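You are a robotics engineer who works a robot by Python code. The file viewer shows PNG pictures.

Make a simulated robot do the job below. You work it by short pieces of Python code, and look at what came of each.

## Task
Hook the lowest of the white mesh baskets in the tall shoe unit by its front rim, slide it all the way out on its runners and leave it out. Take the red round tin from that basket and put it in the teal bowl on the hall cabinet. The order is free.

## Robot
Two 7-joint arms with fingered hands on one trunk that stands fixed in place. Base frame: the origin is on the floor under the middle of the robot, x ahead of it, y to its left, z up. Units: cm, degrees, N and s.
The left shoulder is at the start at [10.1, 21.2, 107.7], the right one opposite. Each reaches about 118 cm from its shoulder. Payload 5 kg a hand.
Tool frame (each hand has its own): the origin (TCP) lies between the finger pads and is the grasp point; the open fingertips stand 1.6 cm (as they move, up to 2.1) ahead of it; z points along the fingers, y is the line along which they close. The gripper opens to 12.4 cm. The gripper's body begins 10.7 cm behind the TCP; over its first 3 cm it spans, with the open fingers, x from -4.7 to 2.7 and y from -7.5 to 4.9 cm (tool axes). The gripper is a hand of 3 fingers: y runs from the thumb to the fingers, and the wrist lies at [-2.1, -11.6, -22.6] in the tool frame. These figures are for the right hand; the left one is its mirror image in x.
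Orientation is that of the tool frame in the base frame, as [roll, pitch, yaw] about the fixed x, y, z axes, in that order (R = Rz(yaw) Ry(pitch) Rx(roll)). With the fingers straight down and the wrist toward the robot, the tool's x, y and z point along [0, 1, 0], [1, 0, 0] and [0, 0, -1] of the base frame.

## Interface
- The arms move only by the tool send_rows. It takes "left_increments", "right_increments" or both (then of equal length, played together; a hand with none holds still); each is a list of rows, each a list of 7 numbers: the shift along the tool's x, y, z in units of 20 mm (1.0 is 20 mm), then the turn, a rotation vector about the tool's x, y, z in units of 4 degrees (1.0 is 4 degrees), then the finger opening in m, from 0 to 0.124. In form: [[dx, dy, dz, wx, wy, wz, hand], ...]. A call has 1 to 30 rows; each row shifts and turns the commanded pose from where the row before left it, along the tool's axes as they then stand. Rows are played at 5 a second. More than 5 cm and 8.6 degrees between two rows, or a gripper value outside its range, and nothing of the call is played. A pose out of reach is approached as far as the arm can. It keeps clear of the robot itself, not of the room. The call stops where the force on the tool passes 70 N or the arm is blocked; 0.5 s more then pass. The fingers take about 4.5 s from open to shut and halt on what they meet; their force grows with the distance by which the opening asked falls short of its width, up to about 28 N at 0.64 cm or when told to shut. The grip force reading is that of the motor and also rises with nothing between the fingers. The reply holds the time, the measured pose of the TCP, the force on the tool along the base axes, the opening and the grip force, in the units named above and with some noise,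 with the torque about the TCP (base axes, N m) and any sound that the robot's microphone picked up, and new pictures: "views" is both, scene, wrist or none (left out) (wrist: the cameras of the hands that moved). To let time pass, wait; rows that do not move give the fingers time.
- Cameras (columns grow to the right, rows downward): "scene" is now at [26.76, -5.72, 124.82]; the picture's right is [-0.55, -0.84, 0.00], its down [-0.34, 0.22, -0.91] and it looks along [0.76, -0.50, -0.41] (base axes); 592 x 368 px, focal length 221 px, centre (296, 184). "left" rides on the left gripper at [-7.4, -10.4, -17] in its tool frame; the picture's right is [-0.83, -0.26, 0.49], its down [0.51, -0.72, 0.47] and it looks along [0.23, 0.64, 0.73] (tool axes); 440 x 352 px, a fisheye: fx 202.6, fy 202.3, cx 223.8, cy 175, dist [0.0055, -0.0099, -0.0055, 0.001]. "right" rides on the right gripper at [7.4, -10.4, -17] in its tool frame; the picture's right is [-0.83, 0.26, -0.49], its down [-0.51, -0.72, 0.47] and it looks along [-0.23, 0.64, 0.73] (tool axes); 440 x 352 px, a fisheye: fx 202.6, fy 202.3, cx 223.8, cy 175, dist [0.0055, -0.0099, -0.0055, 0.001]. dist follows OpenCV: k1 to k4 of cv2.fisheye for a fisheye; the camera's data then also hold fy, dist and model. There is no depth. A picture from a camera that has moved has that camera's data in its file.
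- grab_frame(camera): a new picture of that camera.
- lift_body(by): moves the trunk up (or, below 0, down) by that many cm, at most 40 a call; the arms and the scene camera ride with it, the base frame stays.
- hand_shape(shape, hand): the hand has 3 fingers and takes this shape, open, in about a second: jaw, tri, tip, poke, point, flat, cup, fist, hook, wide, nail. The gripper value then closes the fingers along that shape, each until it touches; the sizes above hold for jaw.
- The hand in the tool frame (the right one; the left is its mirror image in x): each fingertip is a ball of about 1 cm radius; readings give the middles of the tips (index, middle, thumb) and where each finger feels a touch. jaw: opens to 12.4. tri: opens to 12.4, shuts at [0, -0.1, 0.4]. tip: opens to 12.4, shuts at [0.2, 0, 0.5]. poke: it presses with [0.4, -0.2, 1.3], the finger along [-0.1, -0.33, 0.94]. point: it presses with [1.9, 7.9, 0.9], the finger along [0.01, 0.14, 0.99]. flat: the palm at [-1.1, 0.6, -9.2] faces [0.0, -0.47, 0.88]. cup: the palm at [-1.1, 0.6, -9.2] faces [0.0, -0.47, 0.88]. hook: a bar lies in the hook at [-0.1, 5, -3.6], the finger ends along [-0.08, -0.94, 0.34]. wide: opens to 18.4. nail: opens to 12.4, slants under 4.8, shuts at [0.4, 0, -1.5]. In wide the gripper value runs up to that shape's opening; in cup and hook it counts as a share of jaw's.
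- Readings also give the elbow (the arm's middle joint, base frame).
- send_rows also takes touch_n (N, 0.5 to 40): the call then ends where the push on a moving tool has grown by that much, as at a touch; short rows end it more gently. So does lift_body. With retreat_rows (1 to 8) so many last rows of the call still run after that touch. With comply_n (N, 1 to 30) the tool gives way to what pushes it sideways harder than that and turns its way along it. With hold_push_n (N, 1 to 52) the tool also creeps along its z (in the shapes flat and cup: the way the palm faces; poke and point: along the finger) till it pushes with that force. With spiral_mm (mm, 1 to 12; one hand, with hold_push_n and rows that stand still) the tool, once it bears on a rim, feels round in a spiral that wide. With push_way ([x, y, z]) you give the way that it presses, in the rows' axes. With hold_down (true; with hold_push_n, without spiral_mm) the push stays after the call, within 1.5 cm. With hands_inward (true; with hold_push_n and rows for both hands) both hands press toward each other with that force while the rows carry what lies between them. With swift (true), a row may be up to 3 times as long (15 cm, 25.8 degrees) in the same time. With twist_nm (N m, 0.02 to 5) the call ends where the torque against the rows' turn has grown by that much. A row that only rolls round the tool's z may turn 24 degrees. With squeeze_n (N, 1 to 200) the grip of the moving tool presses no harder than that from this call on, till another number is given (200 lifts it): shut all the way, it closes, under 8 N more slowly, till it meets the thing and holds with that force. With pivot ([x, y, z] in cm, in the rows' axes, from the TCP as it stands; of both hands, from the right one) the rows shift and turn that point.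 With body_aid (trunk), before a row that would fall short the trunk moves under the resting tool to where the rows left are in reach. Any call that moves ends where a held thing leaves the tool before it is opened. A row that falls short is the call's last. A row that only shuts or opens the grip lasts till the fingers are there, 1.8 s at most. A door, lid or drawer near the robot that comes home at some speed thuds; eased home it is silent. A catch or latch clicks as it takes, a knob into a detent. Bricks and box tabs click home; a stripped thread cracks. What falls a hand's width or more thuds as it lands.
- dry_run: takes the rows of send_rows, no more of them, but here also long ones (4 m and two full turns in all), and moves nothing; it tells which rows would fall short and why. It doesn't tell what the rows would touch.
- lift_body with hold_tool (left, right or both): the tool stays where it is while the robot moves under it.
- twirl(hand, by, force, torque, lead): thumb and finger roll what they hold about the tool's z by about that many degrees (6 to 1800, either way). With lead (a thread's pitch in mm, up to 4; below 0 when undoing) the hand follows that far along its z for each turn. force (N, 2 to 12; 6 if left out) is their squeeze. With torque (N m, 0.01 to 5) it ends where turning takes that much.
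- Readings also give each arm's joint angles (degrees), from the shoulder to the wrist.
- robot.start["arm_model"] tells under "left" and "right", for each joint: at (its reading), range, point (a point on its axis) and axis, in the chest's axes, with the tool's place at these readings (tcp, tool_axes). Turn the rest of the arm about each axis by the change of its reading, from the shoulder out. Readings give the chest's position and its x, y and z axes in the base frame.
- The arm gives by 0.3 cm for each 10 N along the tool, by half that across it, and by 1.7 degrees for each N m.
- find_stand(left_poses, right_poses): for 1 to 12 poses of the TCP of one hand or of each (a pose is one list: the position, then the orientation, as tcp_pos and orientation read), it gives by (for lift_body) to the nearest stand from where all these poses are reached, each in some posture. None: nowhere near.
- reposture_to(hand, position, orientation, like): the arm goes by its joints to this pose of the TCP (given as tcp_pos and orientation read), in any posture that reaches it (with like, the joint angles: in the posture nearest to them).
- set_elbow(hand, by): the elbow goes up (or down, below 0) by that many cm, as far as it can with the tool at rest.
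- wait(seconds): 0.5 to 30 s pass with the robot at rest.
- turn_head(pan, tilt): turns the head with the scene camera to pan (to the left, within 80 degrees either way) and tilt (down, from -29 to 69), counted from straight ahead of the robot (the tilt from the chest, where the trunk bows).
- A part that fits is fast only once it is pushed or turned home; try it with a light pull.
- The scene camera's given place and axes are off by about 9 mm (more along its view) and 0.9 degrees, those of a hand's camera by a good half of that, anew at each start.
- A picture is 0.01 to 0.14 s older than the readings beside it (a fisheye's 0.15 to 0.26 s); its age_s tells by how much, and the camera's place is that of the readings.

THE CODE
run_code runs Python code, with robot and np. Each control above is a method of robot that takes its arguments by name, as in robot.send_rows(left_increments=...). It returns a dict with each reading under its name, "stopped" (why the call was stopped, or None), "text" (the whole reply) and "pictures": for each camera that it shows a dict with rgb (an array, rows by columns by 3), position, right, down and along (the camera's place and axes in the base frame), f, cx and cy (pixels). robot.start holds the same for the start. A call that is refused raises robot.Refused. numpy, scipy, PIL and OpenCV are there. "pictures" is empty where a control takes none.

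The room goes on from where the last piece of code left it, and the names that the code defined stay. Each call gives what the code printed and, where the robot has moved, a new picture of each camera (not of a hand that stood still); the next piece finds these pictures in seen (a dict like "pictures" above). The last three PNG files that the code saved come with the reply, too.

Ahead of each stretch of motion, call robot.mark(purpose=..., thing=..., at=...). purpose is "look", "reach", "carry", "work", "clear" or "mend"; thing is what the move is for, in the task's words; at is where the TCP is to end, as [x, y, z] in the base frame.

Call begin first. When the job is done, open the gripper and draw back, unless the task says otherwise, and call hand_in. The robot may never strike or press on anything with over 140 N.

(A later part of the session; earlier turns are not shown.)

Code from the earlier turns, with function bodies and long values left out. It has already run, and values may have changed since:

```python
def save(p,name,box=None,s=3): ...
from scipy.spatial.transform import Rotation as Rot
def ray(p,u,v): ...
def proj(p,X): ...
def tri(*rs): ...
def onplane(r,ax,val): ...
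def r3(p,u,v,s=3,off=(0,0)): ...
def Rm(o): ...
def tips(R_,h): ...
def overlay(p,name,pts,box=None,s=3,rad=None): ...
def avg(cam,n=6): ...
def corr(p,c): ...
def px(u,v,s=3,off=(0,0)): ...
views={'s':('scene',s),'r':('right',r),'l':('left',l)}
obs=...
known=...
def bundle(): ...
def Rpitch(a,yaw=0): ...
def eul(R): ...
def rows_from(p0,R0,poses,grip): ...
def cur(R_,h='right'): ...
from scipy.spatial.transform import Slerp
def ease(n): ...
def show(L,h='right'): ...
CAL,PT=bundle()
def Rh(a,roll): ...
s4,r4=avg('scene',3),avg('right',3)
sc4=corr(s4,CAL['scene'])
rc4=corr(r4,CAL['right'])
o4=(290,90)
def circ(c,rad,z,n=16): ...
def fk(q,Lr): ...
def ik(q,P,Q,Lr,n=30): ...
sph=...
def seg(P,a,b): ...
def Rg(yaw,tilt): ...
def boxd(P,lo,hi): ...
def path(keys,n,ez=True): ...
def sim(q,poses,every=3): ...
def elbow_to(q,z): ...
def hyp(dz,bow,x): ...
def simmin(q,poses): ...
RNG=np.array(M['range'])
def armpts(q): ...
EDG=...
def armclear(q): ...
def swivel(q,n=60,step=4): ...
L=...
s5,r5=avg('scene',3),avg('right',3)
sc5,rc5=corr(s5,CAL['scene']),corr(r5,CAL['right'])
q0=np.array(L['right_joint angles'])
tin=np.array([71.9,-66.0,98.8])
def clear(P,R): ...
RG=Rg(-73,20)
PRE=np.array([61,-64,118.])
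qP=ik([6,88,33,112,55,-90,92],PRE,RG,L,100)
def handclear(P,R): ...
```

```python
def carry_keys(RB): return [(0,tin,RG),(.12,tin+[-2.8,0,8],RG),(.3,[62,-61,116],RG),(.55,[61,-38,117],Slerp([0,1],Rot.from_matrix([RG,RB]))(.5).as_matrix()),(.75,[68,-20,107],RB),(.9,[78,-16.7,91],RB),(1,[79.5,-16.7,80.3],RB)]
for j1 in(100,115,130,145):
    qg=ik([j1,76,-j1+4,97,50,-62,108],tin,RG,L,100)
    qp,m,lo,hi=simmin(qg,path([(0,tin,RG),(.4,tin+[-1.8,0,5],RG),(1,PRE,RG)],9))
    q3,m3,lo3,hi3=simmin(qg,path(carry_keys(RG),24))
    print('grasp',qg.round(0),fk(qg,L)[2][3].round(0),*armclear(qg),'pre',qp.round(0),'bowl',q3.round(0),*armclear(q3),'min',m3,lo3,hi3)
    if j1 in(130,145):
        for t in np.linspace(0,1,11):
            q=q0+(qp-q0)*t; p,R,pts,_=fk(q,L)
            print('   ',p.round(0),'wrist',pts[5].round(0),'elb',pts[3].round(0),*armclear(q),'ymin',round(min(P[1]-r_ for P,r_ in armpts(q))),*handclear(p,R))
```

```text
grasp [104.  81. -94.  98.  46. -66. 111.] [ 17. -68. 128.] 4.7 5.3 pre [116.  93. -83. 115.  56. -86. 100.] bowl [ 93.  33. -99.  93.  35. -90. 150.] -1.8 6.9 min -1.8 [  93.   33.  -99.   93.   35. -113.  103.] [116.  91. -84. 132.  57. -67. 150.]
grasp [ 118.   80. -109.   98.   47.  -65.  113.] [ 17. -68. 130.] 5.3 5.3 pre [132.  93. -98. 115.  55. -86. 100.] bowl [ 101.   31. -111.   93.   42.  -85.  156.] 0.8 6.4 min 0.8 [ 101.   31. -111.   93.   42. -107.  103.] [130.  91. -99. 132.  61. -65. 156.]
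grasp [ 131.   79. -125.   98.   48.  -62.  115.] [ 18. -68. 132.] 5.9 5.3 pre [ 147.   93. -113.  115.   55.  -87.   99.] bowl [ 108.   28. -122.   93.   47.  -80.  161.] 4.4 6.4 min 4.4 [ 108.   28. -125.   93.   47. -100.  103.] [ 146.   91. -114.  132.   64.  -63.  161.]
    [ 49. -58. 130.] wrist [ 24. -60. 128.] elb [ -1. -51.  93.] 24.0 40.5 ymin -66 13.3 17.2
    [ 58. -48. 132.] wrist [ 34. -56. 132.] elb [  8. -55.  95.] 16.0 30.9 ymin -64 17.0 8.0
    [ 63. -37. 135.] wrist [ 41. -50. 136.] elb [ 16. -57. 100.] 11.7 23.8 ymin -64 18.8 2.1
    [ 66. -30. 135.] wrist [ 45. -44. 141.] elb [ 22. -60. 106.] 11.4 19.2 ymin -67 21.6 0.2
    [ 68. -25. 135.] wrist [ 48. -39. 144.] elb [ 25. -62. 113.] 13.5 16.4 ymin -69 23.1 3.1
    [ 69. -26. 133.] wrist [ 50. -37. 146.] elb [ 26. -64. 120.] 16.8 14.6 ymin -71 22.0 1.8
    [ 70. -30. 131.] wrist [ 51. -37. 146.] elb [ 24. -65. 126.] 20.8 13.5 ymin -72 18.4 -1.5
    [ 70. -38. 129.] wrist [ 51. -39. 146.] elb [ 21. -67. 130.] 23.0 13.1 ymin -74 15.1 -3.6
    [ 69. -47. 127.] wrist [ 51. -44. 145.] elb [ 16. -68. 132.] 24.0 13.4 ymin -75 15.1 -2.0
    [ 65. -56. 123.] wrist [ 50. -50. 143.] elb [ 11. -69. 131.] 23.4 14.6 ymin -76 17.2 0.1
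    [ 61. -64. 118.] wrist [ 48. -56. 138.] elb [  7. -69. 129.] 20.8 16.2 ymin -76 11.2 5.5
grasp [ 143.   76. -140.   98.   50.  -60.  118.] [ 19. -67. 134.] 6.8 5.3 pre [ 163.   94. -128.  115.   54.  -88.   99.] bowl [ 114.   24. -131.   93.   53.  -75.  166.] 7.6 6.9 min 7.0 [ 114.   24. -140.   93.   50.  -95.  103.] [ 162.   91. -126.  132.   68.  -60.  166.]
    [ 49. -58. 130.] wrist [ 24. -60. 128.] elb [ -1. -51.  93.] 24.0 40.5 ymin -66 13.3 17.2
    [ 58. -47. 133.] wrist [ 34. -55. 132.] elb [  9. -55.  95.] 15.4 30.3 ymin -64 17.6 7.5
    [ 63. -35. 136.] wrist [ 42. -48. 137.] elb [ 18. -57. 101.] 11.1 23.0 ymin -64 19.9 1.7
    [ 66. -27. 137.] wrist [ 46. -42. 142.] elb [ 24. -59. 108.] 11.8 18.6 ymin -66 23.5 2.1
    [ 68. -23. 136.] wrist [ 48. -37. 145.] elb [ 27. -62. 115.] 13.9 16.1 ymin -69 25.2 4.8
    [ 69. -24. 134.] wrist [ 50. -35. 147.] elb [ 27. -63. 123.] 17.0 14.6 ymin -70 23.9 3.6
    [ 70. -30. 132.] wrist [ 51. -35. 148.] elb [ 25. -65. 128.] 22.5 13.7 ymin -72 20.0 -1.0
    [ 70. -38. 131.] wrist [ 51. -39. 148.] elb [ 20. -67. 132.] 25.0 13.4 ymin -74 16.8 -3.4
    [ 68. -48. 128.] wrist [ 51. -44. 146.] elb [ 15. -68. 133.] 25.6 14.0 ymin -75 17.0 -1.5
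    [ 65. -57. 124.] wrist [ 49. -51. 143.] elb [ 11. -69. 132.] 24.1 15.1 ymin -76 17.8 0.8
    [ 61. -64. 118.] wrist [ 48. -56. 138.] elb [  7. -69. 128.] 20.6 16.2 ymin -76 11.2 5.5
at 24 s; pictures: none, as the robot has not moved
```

```python
for MID in([66,-60,110.],[67,-57,109.],[68,-61,107.]):
  MID=np.array(MID)
  for j in([35,62,15],[50,66,0]):
    PRE=np.array([60,MID[1]+1,120.])
    qP=ik(j+[120,45,-105,85],PRE,RG,L,100)
    ps=[fk(q0+(qP-q0)*t,L) for t in np.linspace(0,1,11)]
    qm,m,lo,hi=simmin(qP,path([(0,PRE,RG),(1,MID,RG)],6))
    sw=swivel(qm,70)
    print(MID,'pre',qP.round(0),'bulge y',round(max(p[0][1] for p in ps)),'clr',min(handclear(p[0],p[1])[1] for p in ps),'mid',qm.round(0),fk(qm,L)[2][3].round(0),m,*clear(MID,RG).values())
  for qq in sw[::8]: print('     ',qq.round(0),fk(qq,L)[2][3].round(0))
```

```text
[ 66. -60. 110.] pre [  41.   68.   10.  120.   42. -110.   89.] bulge y -51 clr 3.0 mid [  40.   63.    1.  113.   33. -100.   89.] [ 16. -64. 110.] 7.3 9.1 5.9 13.1 11.7
[ 66. -60. 110.] pre [  40.   70.   10.  120.   44. -108.   90.] bulge y -51 clr 2.9 mid [ 40.  66.  -0. 113.  35. -99.  91.] [ 15. -65. 112.] 7.9 9.1 5.9 13.1 11.7
      [ 40.  68.  -2. 113.  37. -97.  93.] [ 15. -65. 113.]
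      [ 50.  81. -21. 113.  46. -88. 104.] [ 13. -68. 123.]
      [ 70.  85. -45. 113.  48. -84. 107.] [ 12. -69. 127.]
      [ 92.  86. -68. 113.  49. -82. 109.] [ 12. -69. 129.]
      [114.  86. -91. 113.  50. -81. 110.] [ 12. -69. 130.]
      [ 136.   86. -115.  113.   51.  -80.  111.] [ 12. -69. 131.]
      [ 158.   85. -138.  113.   52.  -78.  112.] [ 12. -69. 133.]
      [ 178.   80. -161.  113.   54.  -74.  116.] [ 13. -68. 137.]
      [ 186.   65. -180.  113.   60.  -60.  125.] [ 15. -65. 148.]
[ 67. -57. 109.] pre [  45.   68.    5.  123.   42. -113.   92.] bulge y -49 clr 2.8 mid [  43.   62.   -4.  114.   32. -101.   92.] [ 17. -63. 110.] 6.0 7.9 4.9 12.8 14.4
[ 67. -57. 109.] pre [  45.   69.    5.  123.   43. -112.   93.] bulge y -49 clr 2.7 mid [  43.   63.   -5.  114.   33. -101.   93.] [ 17. -64. 111.] 6.3 7.9 4.9 12.8 14.4
      [ 44.  65.  -7. 114.  34. -99.  95.] [ 17. -64. 112.]
      [ 56.  78. -28. 114.  43. -91. 106.] [ 15. -68. 122.]
      [ 76.  82. -51. 114.  46. -87. 110.] [ 15. -68. 126.]
      [ 97.  83. -75. 114.  48. -84. 112.] [ 15. -68. 128.]
      [119.  84. -98. 114.  49. -82. 114.] [ 15. -68. 130.]
      [ 140.   83. -121.  114.   51.  -80.  116.] [ 15. -68. 132.]
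      [ 161.   80. -145.  114.   53.  -76.  119.] [ 15. -68. 136.]
      [ 177.   70. -168.  114.   57.  -67.  125.] [ 16. -66. 144.]
      [ 180.   52. -183.  114.   62.  -51.  137.] [ 20. -59. 155.]
[ 68. -61. 107.] pre [  40.   68.   12.  119.   42. -109.   87.] bulge y -52 clr 3.0 mid [ 40.  62.  -1. 110.  31. -96.  88.] [ 16. -63. 109.] 4.5 6.5 3.9 11.9 10.1
[ 68. -61. 107.] pre [  38.   71.   11.  119.   44. -107.   90.] bulge y -51 clr 2.9 mid [ 40.  64.  -3. 110.  33. -95.  90.] [ 16. -64. 111.] 5.2 6.5 3.9 11.9 10.1
      [ 41.  66.  -5. 110.  34. -94.  92.] [ 15. -65. 112.]
      [ 52.  79. -26. 110.  43. -85. 103.] [ 14. -68. 122.]
      [ 72.  83. -49. 110.  46. -81. 107.] [ 14. -68. 126.]
      [ 93.  84. -73. 110.  48. -79. 109.] [ 14. -68. 128.]
      [115.  84. -96. 110.  49. -77. 111.] [ 14. -68. 130.]
      [ 137.   84. -120.  110.   50.  -75.  113.] [ 14. -68. 132.]
      [ 157.   81. -143.  110.   52.  -72.  115.] [ 14. -68. 134.]
      [ 174.   73. -166.  110.   55.  -65.  121.] [ 16. -67. 141.]
      [ 178.   56. -183.  110.   61.  -49.  133.] [ 20. -61. 152.]
at 24 s; pictures: none, as the robot has not moved
```

```python
PRE=np.array([58,-58,118.])
qP=ik([48,64,5,124,40,-110,90],PRE,RG,L,100)
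ps=[fk(q0+(qP-q0)*t,L) for t in np.linspace(0,1,11)]
print(qP.round(0),[handclear(p[0],p[1]) for p in ps][::2],min(armclear(q0+(qP-q0)*t)[0] for t in np.linspace(0,1,11)))
assert np.all((qP>RNG[:,0])&(qP<RNG[:,1])) and min(min(handclear(p[0],p[1])) for p in ps)>4
robot.mark(purpose='reach',thing='red round tin',at=[72.0,-66.1,98.8])
L=robot.hand_shape(shape='jaw',hand='right')
L=robot.reposture_to(hand='right',position=PRE.tolist(),orientation=eul(RG).tolist(),like=qP.tolist())
show(L)
```

```text
[  34.   66.   16.  124.   41. -111.   89.] [(np.float64(13.3), np.float64(17.2)), (np.float64(11.2), np.float64(10.8)), (np.float64(10.2), np.float64(6.8)), (np.float64(9.9), np.float64(5.0)), (np.float64(10.0), np.float64(5.6)), (np.float64(8.8), np.float64(8.5))] 14.9
stopped None t 28.2
right_tcp_pos: [57.96, -58.1, 118.03]
right_orientation: [179.9, -19.9, 16.9]
right_force: [-0.6, 0.4, 0.3]
right_ft_torque: [-0.02, 0.01, -0.01]
right_width: 11.9
right_gripper_force: 0.0
right_shape: jaw
right_fingertips: [[0.79, 7.07, 0.33], [-1.51, 7.22, 0.55], [0.0, -7.35, 0.25]]
right_joint angles: [23.4, 77.4, 18.8, 123.8, 48.8, -102.0, 98.3]
right_elbow: [9.46, -67.87, 120.48]
trunk travel left (down, up): [-48.6, 7.8]
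chest position: [3.8, 0.01, 130.39]
at 28 s; pictures: scene, right
```

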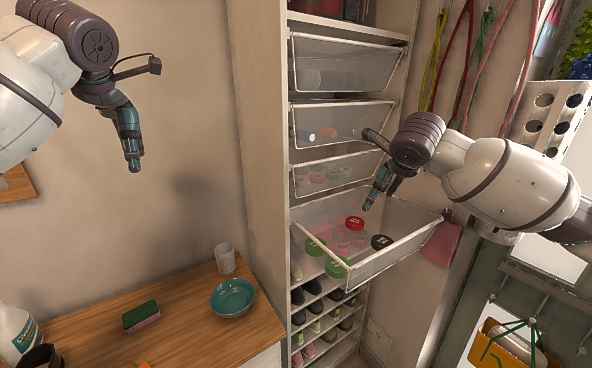

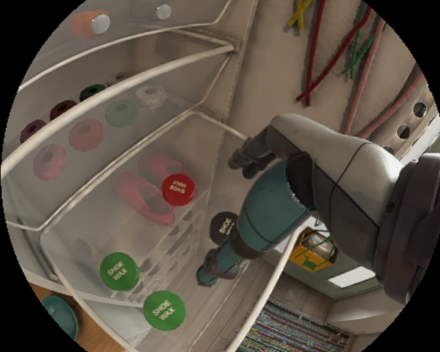

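```python
r6=avg('right',3); rc6=corr(r6,CAL['right'])
overlay(rc6,'r.png',circ([72.1,-66.2],3.65,99.4,12)+circ([72.1,-66.2],3.65,96.9,12)+[[76.3,y,96.9] for y in np.linspace(-41,-77.3,9)]+[[79.3,y,109.2] for y in np.linspace(-37.7,-80.2,9)]+list(tips(L,'right')),(90,90,270,300),6)
qP=np.array(L['right_joint angles']); p0,R0=cur(L)
for MID in([67,-58,109.],[68,-60,108.],[66,-57,111]):
    MID=np.array(MID,float)
    qm=sim(qP,path([(0,p0,RG),(1,MID,RG)],8),4)
    for qq in swivel(qm,64)[::12]: print('     ',qq.round(0),fk(qq,L)[2][3].round(0))
```

```text
[ 62. -58. 114.] q [ 37.  83.  -5. 119.  48. -92. 105.] elb [ 11. -69. 124.] arm 15.6 14.7 hand 13.4 8.5 11.6 14.7
[ 67. -58. 109.] q [ 46.  73. -14. 114.  40. -94. 100.] elb [ 15. -67. 117.] arm 9.0 10.2 hand 7.9 4.9 12.8 13.4
      [ 48.  74. -17. 114.  41. -93. 102.] [ 15. -67. 119.]
      [ 76.  83. -52. 114.  47. -85. 109.] [ 14. -68. 126.]
      [108.  84. -87. 114.  49. -82. 112.] [ 14. -68. 129.]
      [ 141.   83. -122.  114.   51.  -79.  115.] [ 14. -68. 132.]
      [ 171.   77. -157.  114.   54.  -73.  120.] [ 15. -67. 138.]
      [ 180.   53. -184.  114.   62.  -50.  135.] [ 19. -60. 155.]
[ 63. -59. 113.] q [ 36.  82.  -4. 118.  48. -91. 104.] elb [ 11. -69. 124.] arm 15.1 14.2 hand 12.8 8.1 11.7 13.6
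[ 68. -60. 108.] q [ 46.  72. -14. 111.  39. -91.  98.] elb [ 15. -67. 117.] arm 8.0 9.2 hand 6.7 3.8 12.7 11.3
      [ 47.  74. -17. 111.  40. -90. 100.] [ 15. -67. 118.]
      [ 75.  83. -52. 111.  46. -83. 108.] [ 14. -68. 126.]
      [107.  84. -87. 111.  49. -80. 111.] [ 14. -68. 129.]
      [ 140.   83. -122.  111.   51.  -77.  113.] [ 14. -68. 132.]
      [ 170.   77. -158.  111.   54.  -70.  119.] [ 15. -67. 138.]
      [ 178.   53. -184.  111.   62.  -48.  134.] [ 20. -60. 154.]
[ 62. -58. 115.] q [ 37.  83.  -5. 120.  49. -93. 105.] elb [ 11. -69. 125.] arm 16.7 15.2 hand 14.2 8.7 11.7 15.6
[ 66. -57. 111.] q [ 48.  74. -14. 116.  41. -96. 101.] elb [ 15. -67. 118.] arm 10.8 11.2 hand 9.4 5.6 13.8 14.9
      [ 49.  75. -16. 116.  42. -95. 102.] [ 15. -67. 120.]
      [ 78.  83. -51. 116.  48. -88. 109.] [ 14. -68. 127.]
      [110.  85. -86. 116.  50. -85. 112.] [ 14. -68. 130.]
      [ 143.   84. -121.  116.   52.  -82.  114.] [ 14. -68. 132.]
      [ 174.   78. -156.  116.   55.  -76.  119.] [ 14. -68. 138.]
      [ 184.   55. -183.  116.   63.  -54.  133.] [ 17. -60. 155.]
at 28 s; pictures: r.png
```

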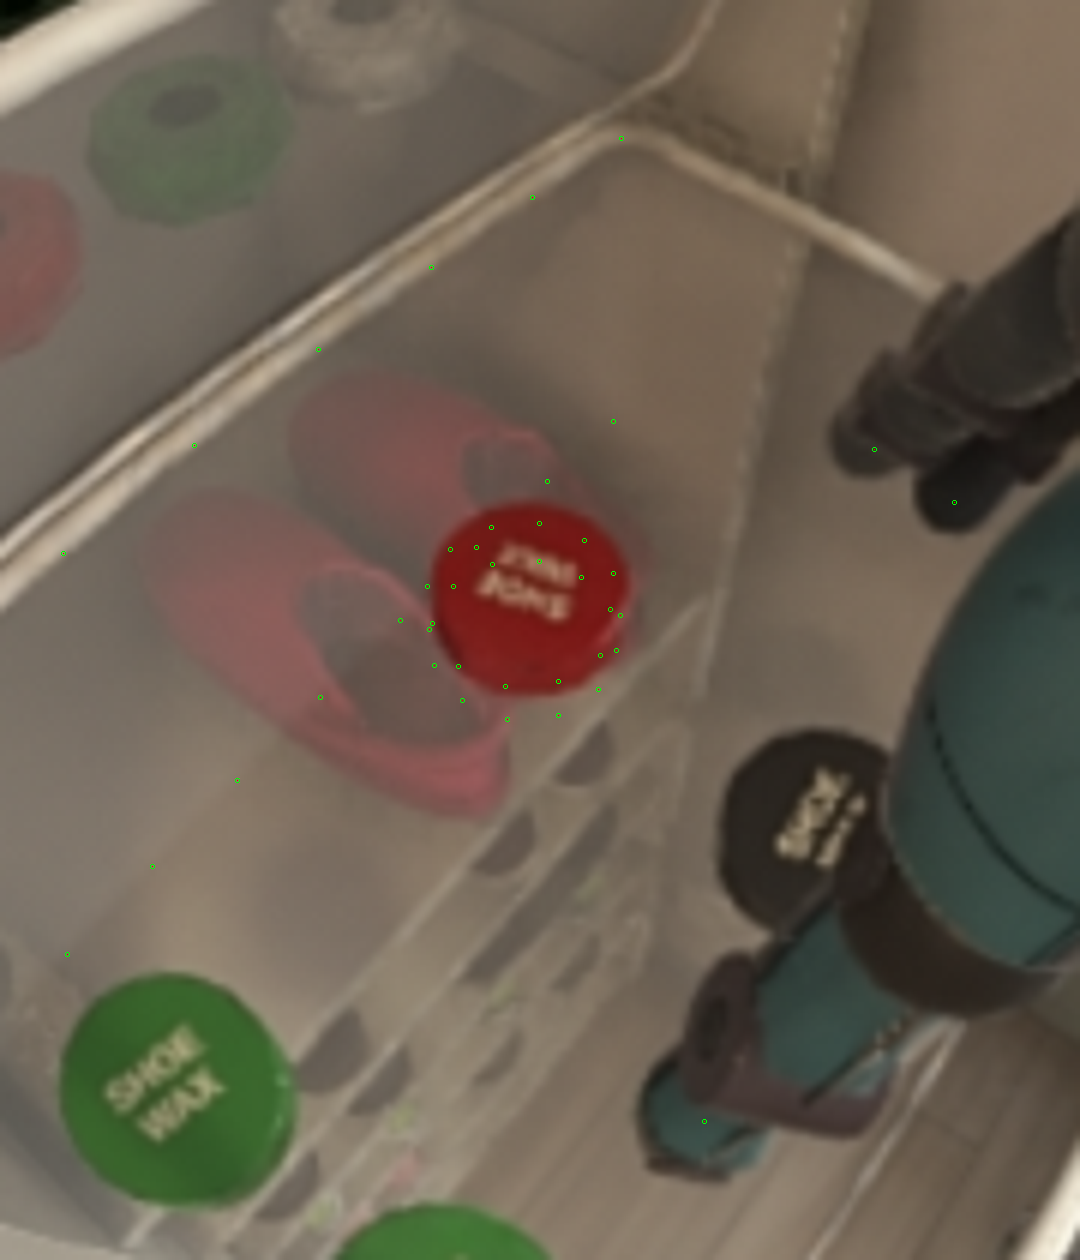

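```python
MID=np.array([67.5,-60,109.])
p0,R0=cur(L)
L=robot.send_rows(right_increments=rows_from(p0,R0,path([(0,p0,R0),(1,MID,RG)],9),np.linspace(.115,.10,9)))
show(L)
qm=np.array(L['right_joint angles'])
sw=swivel(qm,64)
for qq in sw[::10]: print('     ',qq.round(0),fk(qq,L)[2][3].round(1))
tgt=[qq for qq in sw if qq[0]>152]
if L['stopped'] is None and tgt:
    by=fk(tgt[0],L)[2][3][2]-fk(qm,L)[2][3][2]; print('by',by)
    L=robot.set_elbow(hand='right',by=float(by)); show(L)
```

```text
stopped None t 30.4
right_tcp_pos: [67.42, -59.75, 109.03]
right_orientation: [-179.9, -19.9, 17.0]
right_force: [-0.3, 0.6, 0.3]
right_ft_torque: [0.0, 0.01, -0.01]
right_width: 9.89
right_gripper_force: 0.1
right_shape: jaw
right_fingertips: [[0.86, 5.91, 0.55], [-1.54, 6.04, 0.45], [-0.11, -5.97, 0.41]]
right_joint angles: [45.6, 71.9, -12.1, 111.4, 39.2, -93.1, 97.5]
right_elbow: [15.12, -66.3, 116.81]
right joints allow a turn about the tool's z of: [80.0, -20.0]
trunk travel left (down, up): [-48.6, 7.8]
chest position: [3.8, 0.04, 130.35]
      [ 47.  74. -15. 111.  40. -92.  99.] [ 15.  -66.8 118.1]
      [ 69.  82. -44. 111.  46. -85. 106.] [ 14.1 -68.2 125.4]
      [ 96.  84. -73. 111.  49. -82. 109.] [ 14.  -68.4 128.3]
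      [ 123.   84. -102.  111.   50.  -80.  111.] [ 14.  -68.4 130.5]
      [ 150.   83. -132.  111.   52.  -77.  113.] [ 14.1 -68.2 133.2]
      [ 174.   76. -161.  111.   56.  -70.  119.] [ 14.7 -67.2 139.4]
      [ 180.   56. -183.  111.   63.  -51.  132.] [ 18.7 -60.7 153.4]
by 16.777017381947502
stopped None t 35.6
right_tcp_pos: [67.57, -59.89, 109.05]
right_orientation: [179.9, -19.9, 17.0]
right_force: [0.8, -0.3, -0.1]
right_ft_torque: [-0.01, -0.03, -0.02]
right_width: 9.96
right_gripper_force: 0.1
right_shape: jaw
right_fingertips: [[0.86, 5.91, 0.55], [-1.54, 6.04, 0.45], [-0.06, -6.13, 0.4]]
right_joint angles: [152.0, 82.3, -134.5, 111.3, 51.9, -76.1, 113.9]
right_elbow: [13.98, -68.27, 133.82]
trunk travel left (down, up): [-48.6, 7.8]
chest position: [3.73, -0.02, 130.45]
at 36 s; pictures: scene, right
```

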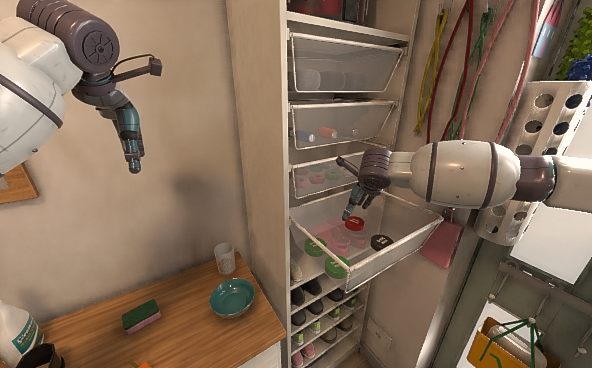

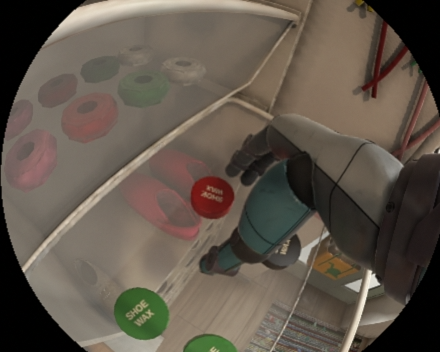

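```python
r7=avg('right',3); s7=avg('scene',3); rc7=corr(r7,CAL['right'])
overlay(rc7,'r.png',circ([72.4,-66.8],3.65,99.4,12)+list(tips(L,'right')),(100,80,300,345),5)
overlay(corr(s7,CAL['scene']),'s.png',list(tips(L,'right')),(280,140,460,300),7)
save(r6,'r6.png',None,3)
```

```text
at 36 s; pictures: r.png, s.png, r6.png
```

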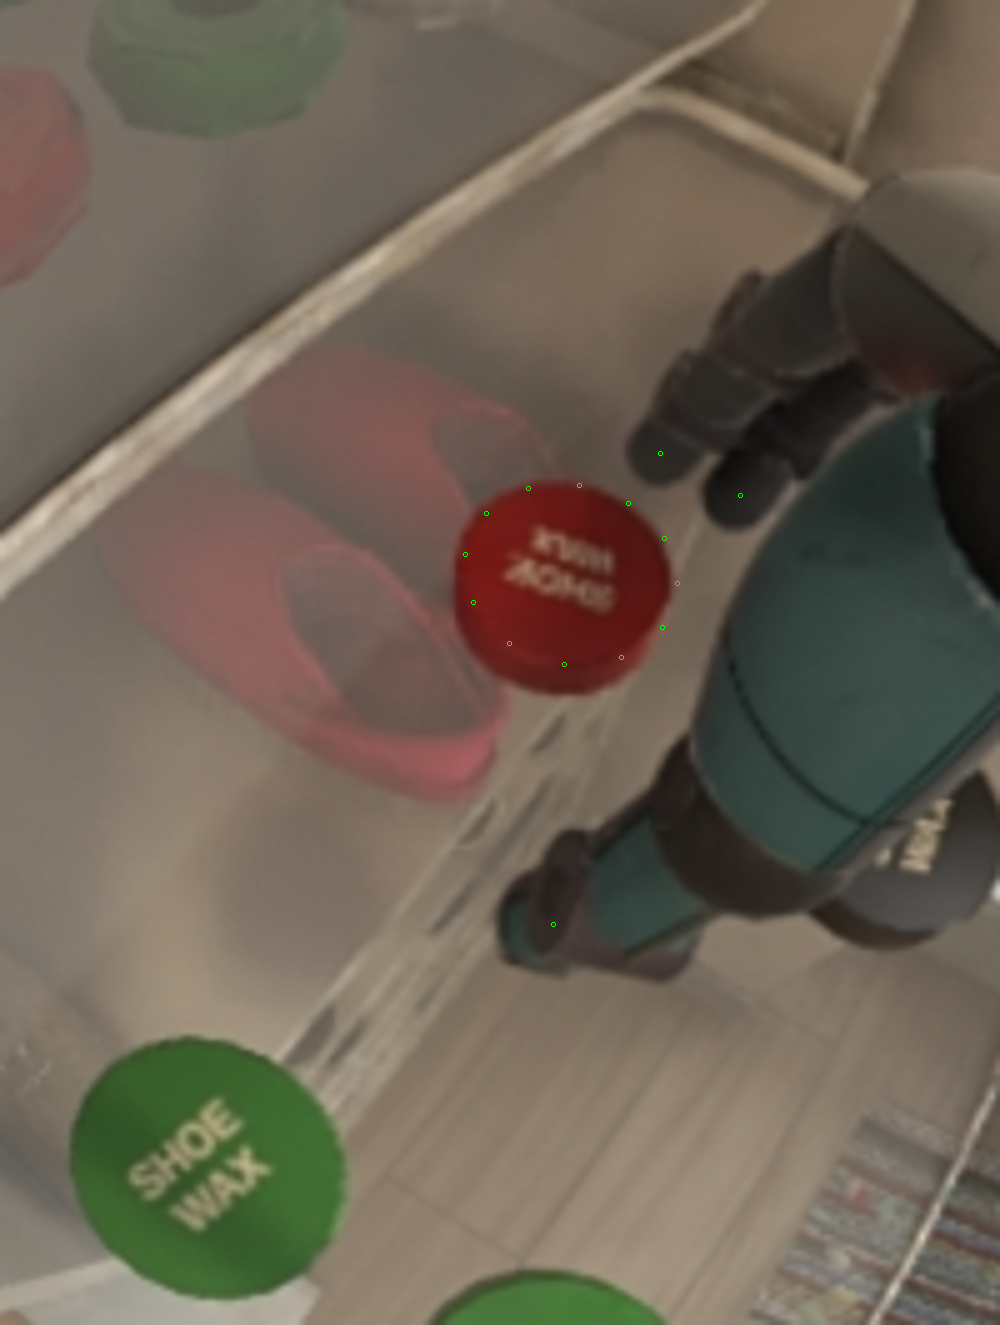

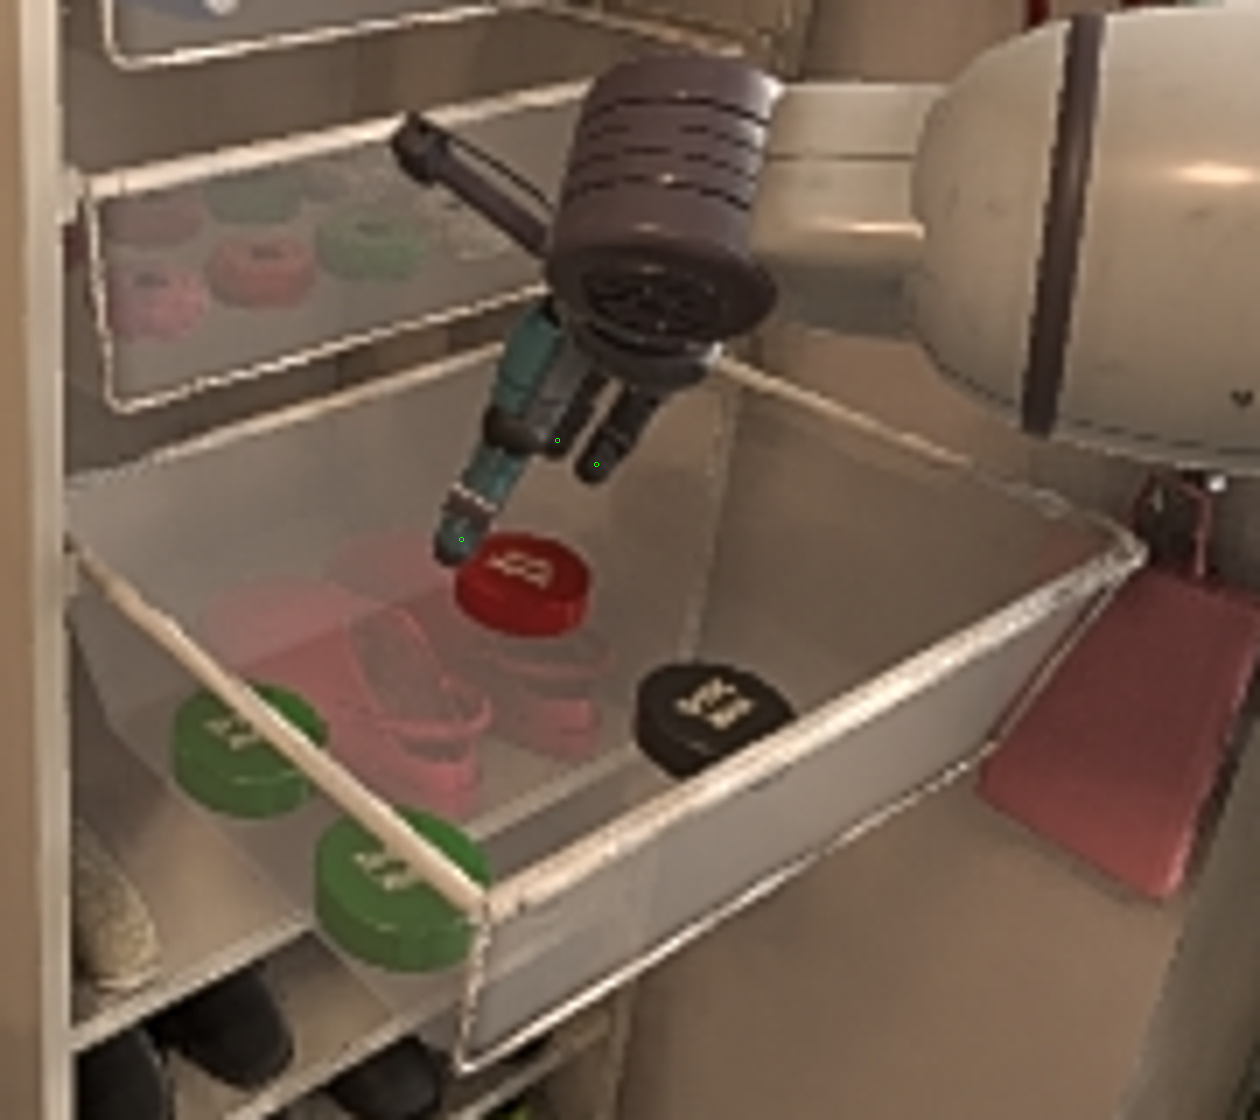

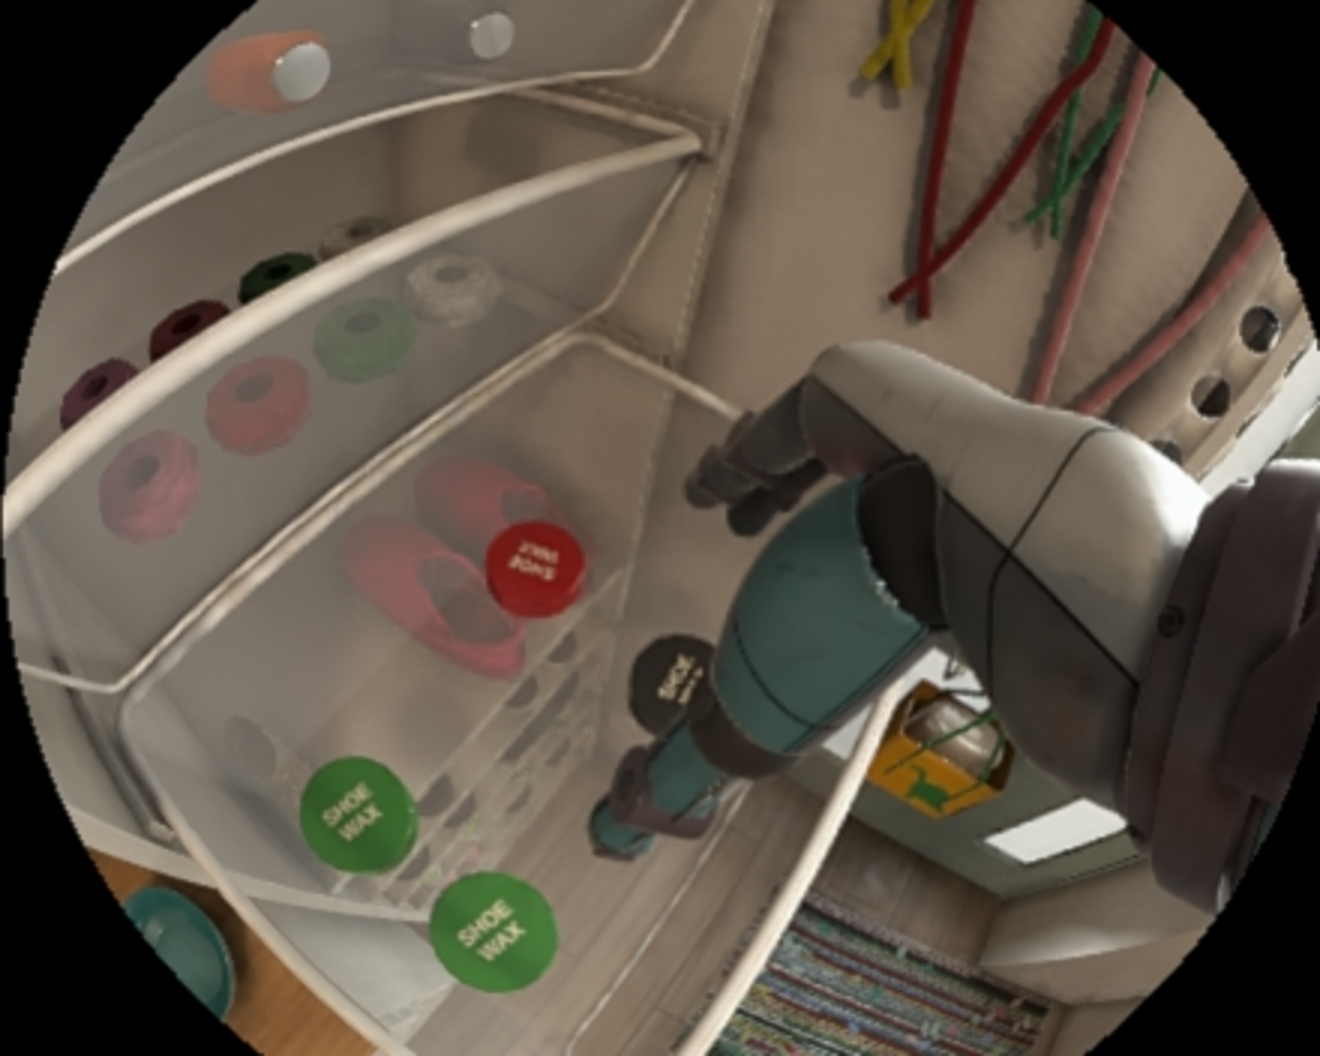

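```python
views.update({'s4':('scene',s4),'s5':('scene',s5),'s7':('scene',s7),'r4':('right',r4),'r5':('right',r5),'r6':('right',r6),'r7':('right',r7)})
o7=(280,140); q7=(100,80)
obs['red']=[('s4',px(442,400,5,o4)),('s5',px(526,355,7,(280,170))),('s7',px(523,568,7,o7)),('r5',px(820,545,6,(50,240))),('r6',px(529,582,6,(90,90))),('r7',px(562,570,5,q7)),('r4',px(362,276,12,(190,205)))]
obs['green']=[('s4',px(222,486,5,o4)),('r5',px(272,442,6,(50,240))),('r6',px(167,1080,6,(90,90))),('r7',px(200,1163,5,q7))]
obs['b2R']+= [('r6',px(607,308)),('r5',px(1135,235,6,(50,240)))]
obs['b2L']+= [('r6',px(115,690)),('s7',px(120,410,7,o7))]
obs['rimLout']=[('s4',px(523,483,5,o4)),('r4',px(238,257)),('s7',px(487,908,7,o7)),('s5',px(490,695,7,(280,170)))]
obs['backR']=[('s5',px(607,105,7,(280,170))),('r5',px(1122,330,6,(50,240))),('r6',px(628,130,6,(90,90))),('r4',px(795,613))]
t7=tips(L,'right')
known+=[('s7',t7[0],px(557,440,7,o7),1),('s7',t7[1],px(594,465,7,o7),1),('s7',t7[2],px(456,541,7,o7),1),('r7',t7[0],px(662,450,5,q7),1),('r7',t7[1],px(739,491,5,q7),1)]
CAL,PT=bundle()
tin=np.array([PT['red'][0],PT['red'][1],PT['red'][2]-.45])
print((tin+np.array([[.86,4.6,.55],[-1.54,4.6,.45],[0,-4.7,.4]])@RG.T).round(1))
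q2=sim(np.array(L['right_joint angles']),path([(0,MID,RG),(.6,tin+[-.8,0,3.2],RG),(1,tin,RG)],9))
```

```text
[[-0.35  0.41  1.17  0.96 -0.91 -0.32]
 [ 0.04  0.32 -0.82 -0.35  0.1  -0.15]
 [-0.05  0.06 -0.01 -0.15 -0.15 -0.14]] rms 0.666615140618062
rim1L [ 72.8 -37.8 109.1]
rim2L [ 72.8 -37.8 127.3]
b1L [ 75.7 -41.1  96.9]
b1R [ 75.9 -77.6  96.9]
b2L [ 75.5 -41.  115.2]
b3L [ 75.6 -41.1 131.4]
black [ 83.1 -65.   99.5]
bowl [ 79.5 -16.9  81.7]
cabF [ 61.4 -27.8  77.3]
cabB [105.8 -27.5  77.7]
sponge [90.4 10.4 80.5]
orange [71.5 10.  79. ]
glass [ 97.6 -19.9  88.7]
bagTL [ 53.6 -85.1 106.1]
bagBL [ 53.  -83.5  89.1]
bagBR [ 43.6 -84.1  89.1]
rim1R [ 72.8 -80.3 109.3]
b2R [ 75.2 -77.  115.2]
red [ 72.5 -66.6  99.3]
green [ 69.5 -44.8  99.1]
rimLout [ 47.7 -37.9 109. ]
backR [ 79.4 -80.3 109.3]
[[ 74.8 -70.7  98.7]
 [ 72.6 -71.4  97.9]
 [ 71.2 -62.1  98.5]]
[ 70. -64. 106.] q [ 149.   81. -136.  104.   52.  -69.  112.] elb [ 15. -68. 134.] arm 11.6 7.4 hand 4.4 2.4 12.4 6.7
[ 72. -67. 101.] q [ 143.   77. -138.   98.   51.  -61.  115.] elb [ 18. -67. 134.] arm 8.2 5.1 hand 1.1 1.3 10.2 3.2
[ 72. -67.  99.] q [ 141.   76. -139.   97.   50.  -59.  117.] elb [ 19. -67. 134.] arm 6.9 4.7 hand 0.3 1.4 9.1 2.7
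at 36 s; pictures: none, as the robot has not moved
```

```python
RG=Rg(-74,20)
tin=np.array([72.4,-66.6,98.8])
p0,R0=cur(L)
poses=path([(0,p0,R0),(.7,tin+[-.9,0,3.4],RG),(1,tin,RG)],14,False)
L=robot.send_rows(right_increments=rows_from(p0,R0,poses,0.10),touch_n=4)
show(L); print(tips(L,'right').round(1))
r8=avg('right',2); s8=avg('scene',2)
overlay(corr(r8,CAL['right']),'r.png',circ(PT['red'],3.65,99.3,12),(130,120,310,320),5)
save(s8,'s.png',(280,140,480,300),6)
```

```text
stopped stopped in row 14 (right hand): the force on the tool changed by as much as was asked; the commanded pose now lies on the row's line, as far along as the tool got t 42.1
right_tcp_pos: [72.47, -66.58, 99.1]
right_orientation: [-179.9, -20.0, 16.0]
right_force: [0.3, 0.4, 2.5]
right_ft_torque: [-0.11, 0.02, 0.0]
right_width: 10.0
right_gripper_force: 0.1
right_shape: jaw
right_fingertips: [[0.86, 5.91, 0.55], [-1.54, 5.89, 0.49], [-0.06, -6.13, 0.4]]
right_touch: [-, [-2.08, 5.99, 1.6], -]
right_joint angles: [129.0, 78.4, -122.3, 97.0, 48.7, -63.1, 114.5]
right_elbow: [18.34, -67.69, 131.41]
right joints allow a turn about the tool's z of: [100.0, -60.0]
trunk travel left (down, up): [-48.4, 7.9]
chest position: [3.76, 0.02, 130.3]
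stopped in row 14 (right hand): the force on the tool changed by as much as was asked; the commanded pose now lies on the row's line, as far along as the tool got
[[ 75.1 -72.   98.9]
 [ 72.9 -72.6  98.1]
 [ 70.9 -60.7  98.7]]
at 42 s; pictures: scene, right, r.png, s.png
```

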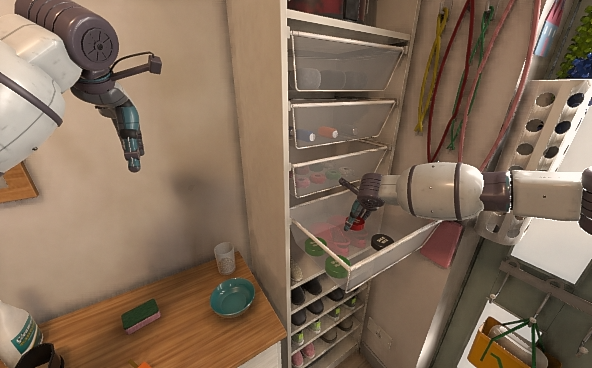

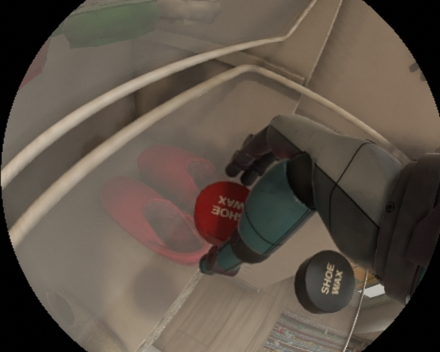

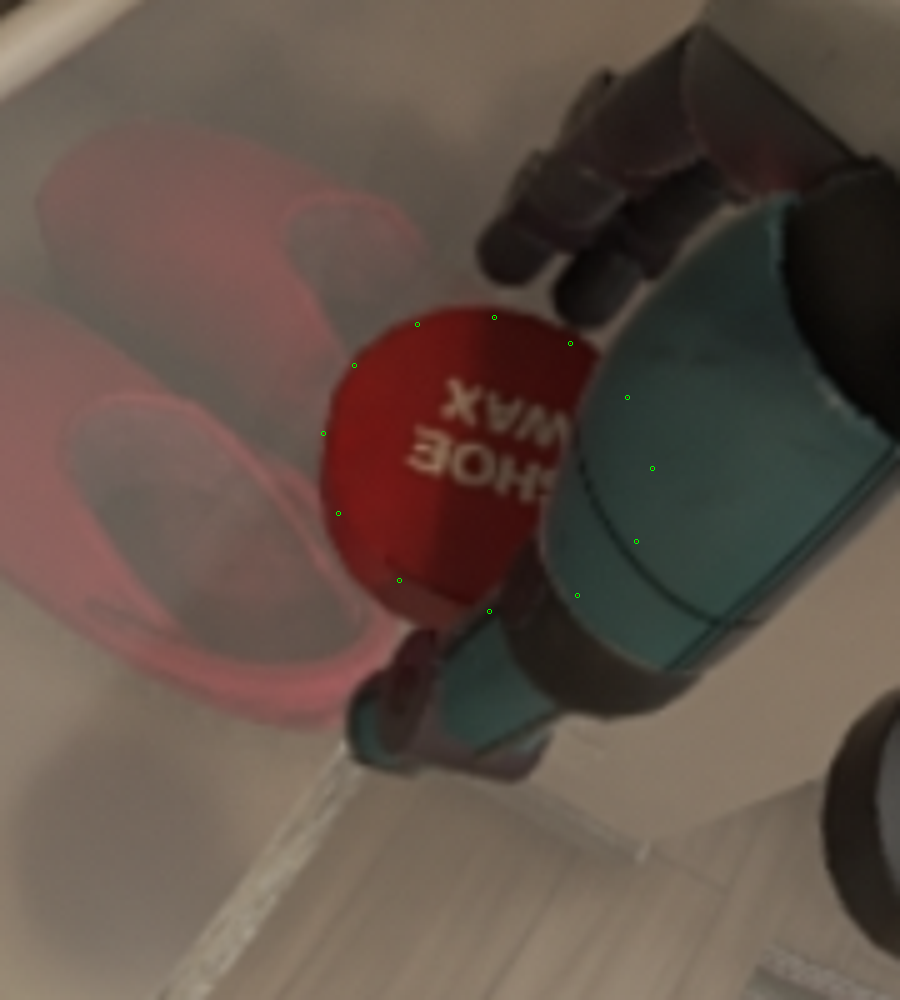

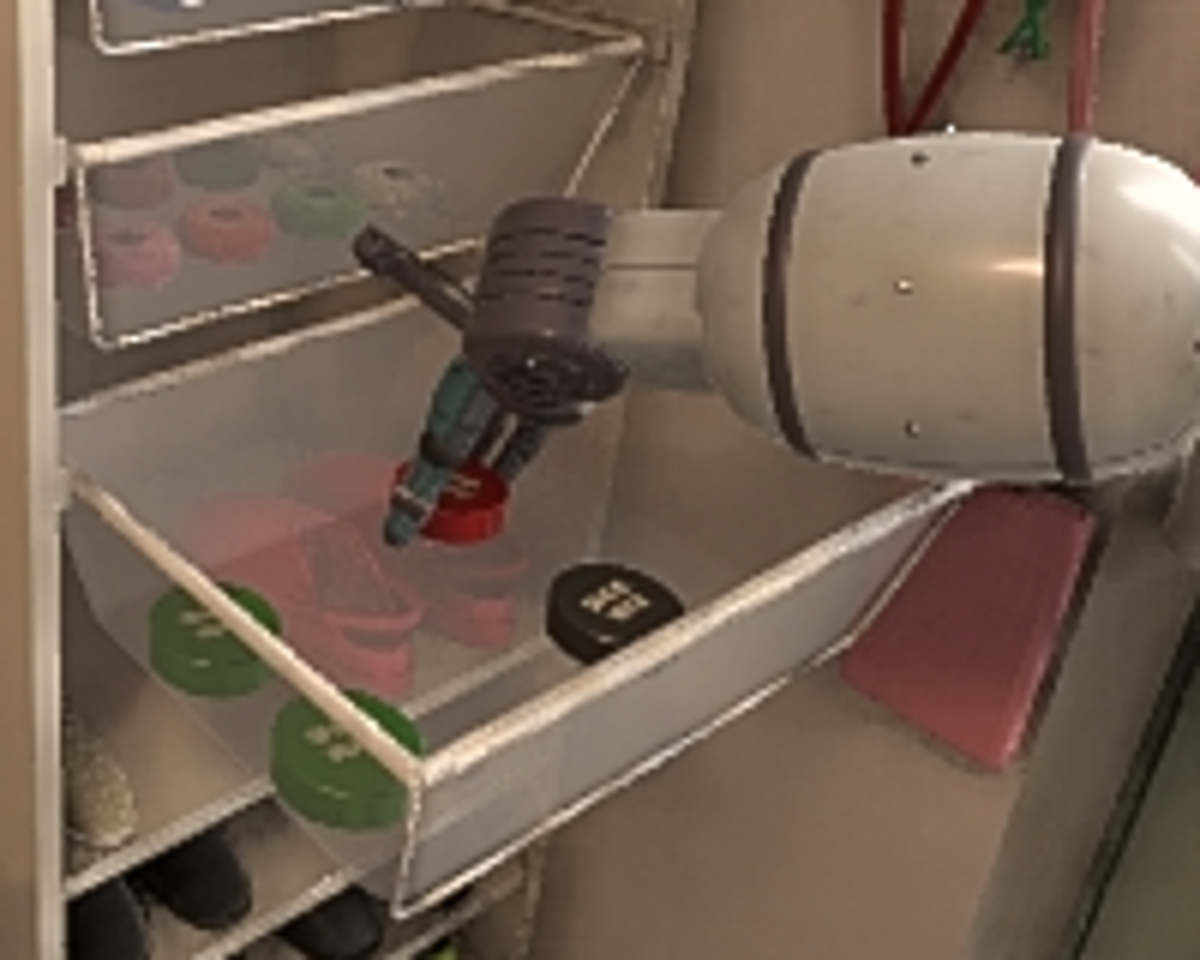

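```python
p0,R0=cur(L)
rows=rows_from(p0,R0,[(p0+[0,0,.06],R0)],0.06)+[[0,0,0,0,0,0,0.06]]*3+[[0,0,0,0,0,0,0.0]]
L=robot.send_rows(right_increments=rows,squeeze_n=12)
show(L); print(tips(L,'right').round(1))
r9=avg('right',2); s9=avg('scene',2)
save(r9,'r.png',(130,120,310,320),5); save(s9,'s.png',(320,190,400,260),12)
```

```text
stopped None t 44.1
right_tcp_pos: [72.46, -66.63, 99.09]
right_orientation: [-179.7, -20.1, 15.9]
right_force: [-0.1, -0.6, 0.0]
right_mean force: [-0.08, -0.15, 0.24]
right_ft_torque: [0.01, 0.02, 0.0]
right_width: 6.84
right_gripper_force: 12.2
right_shape: jaw
right_fingertips: [[0.78, 4.28, 0.48], [-1.52, 4.35, 0.45], [-0.01, -4.57, 0.39]]
right_touch: [[0.67, 3.63, 0.41], [-1.51, 3.7, 0.57], [-0.09, -3.81, 0.27]]
right_joint angles: [129.0, 78.4, -122.2, 97.0, 49.0, -63.0, 114.3]
right_elbow: [18.34, -67.69, 131.41]
right joints allow a turn about the tool's z of: [100.0, -60.0]
trunk travel left (down, up): [-48.4, 7.9]
chest position: [3.79, -0.01, 130.3]
[[ 74.5 -70.5  98.9]
 [ 72.4 -71.2  98.1]
 [ 71.3 -62.2  98.7]]
at 44 s; pictures: scene, right, r.png, s.png
```

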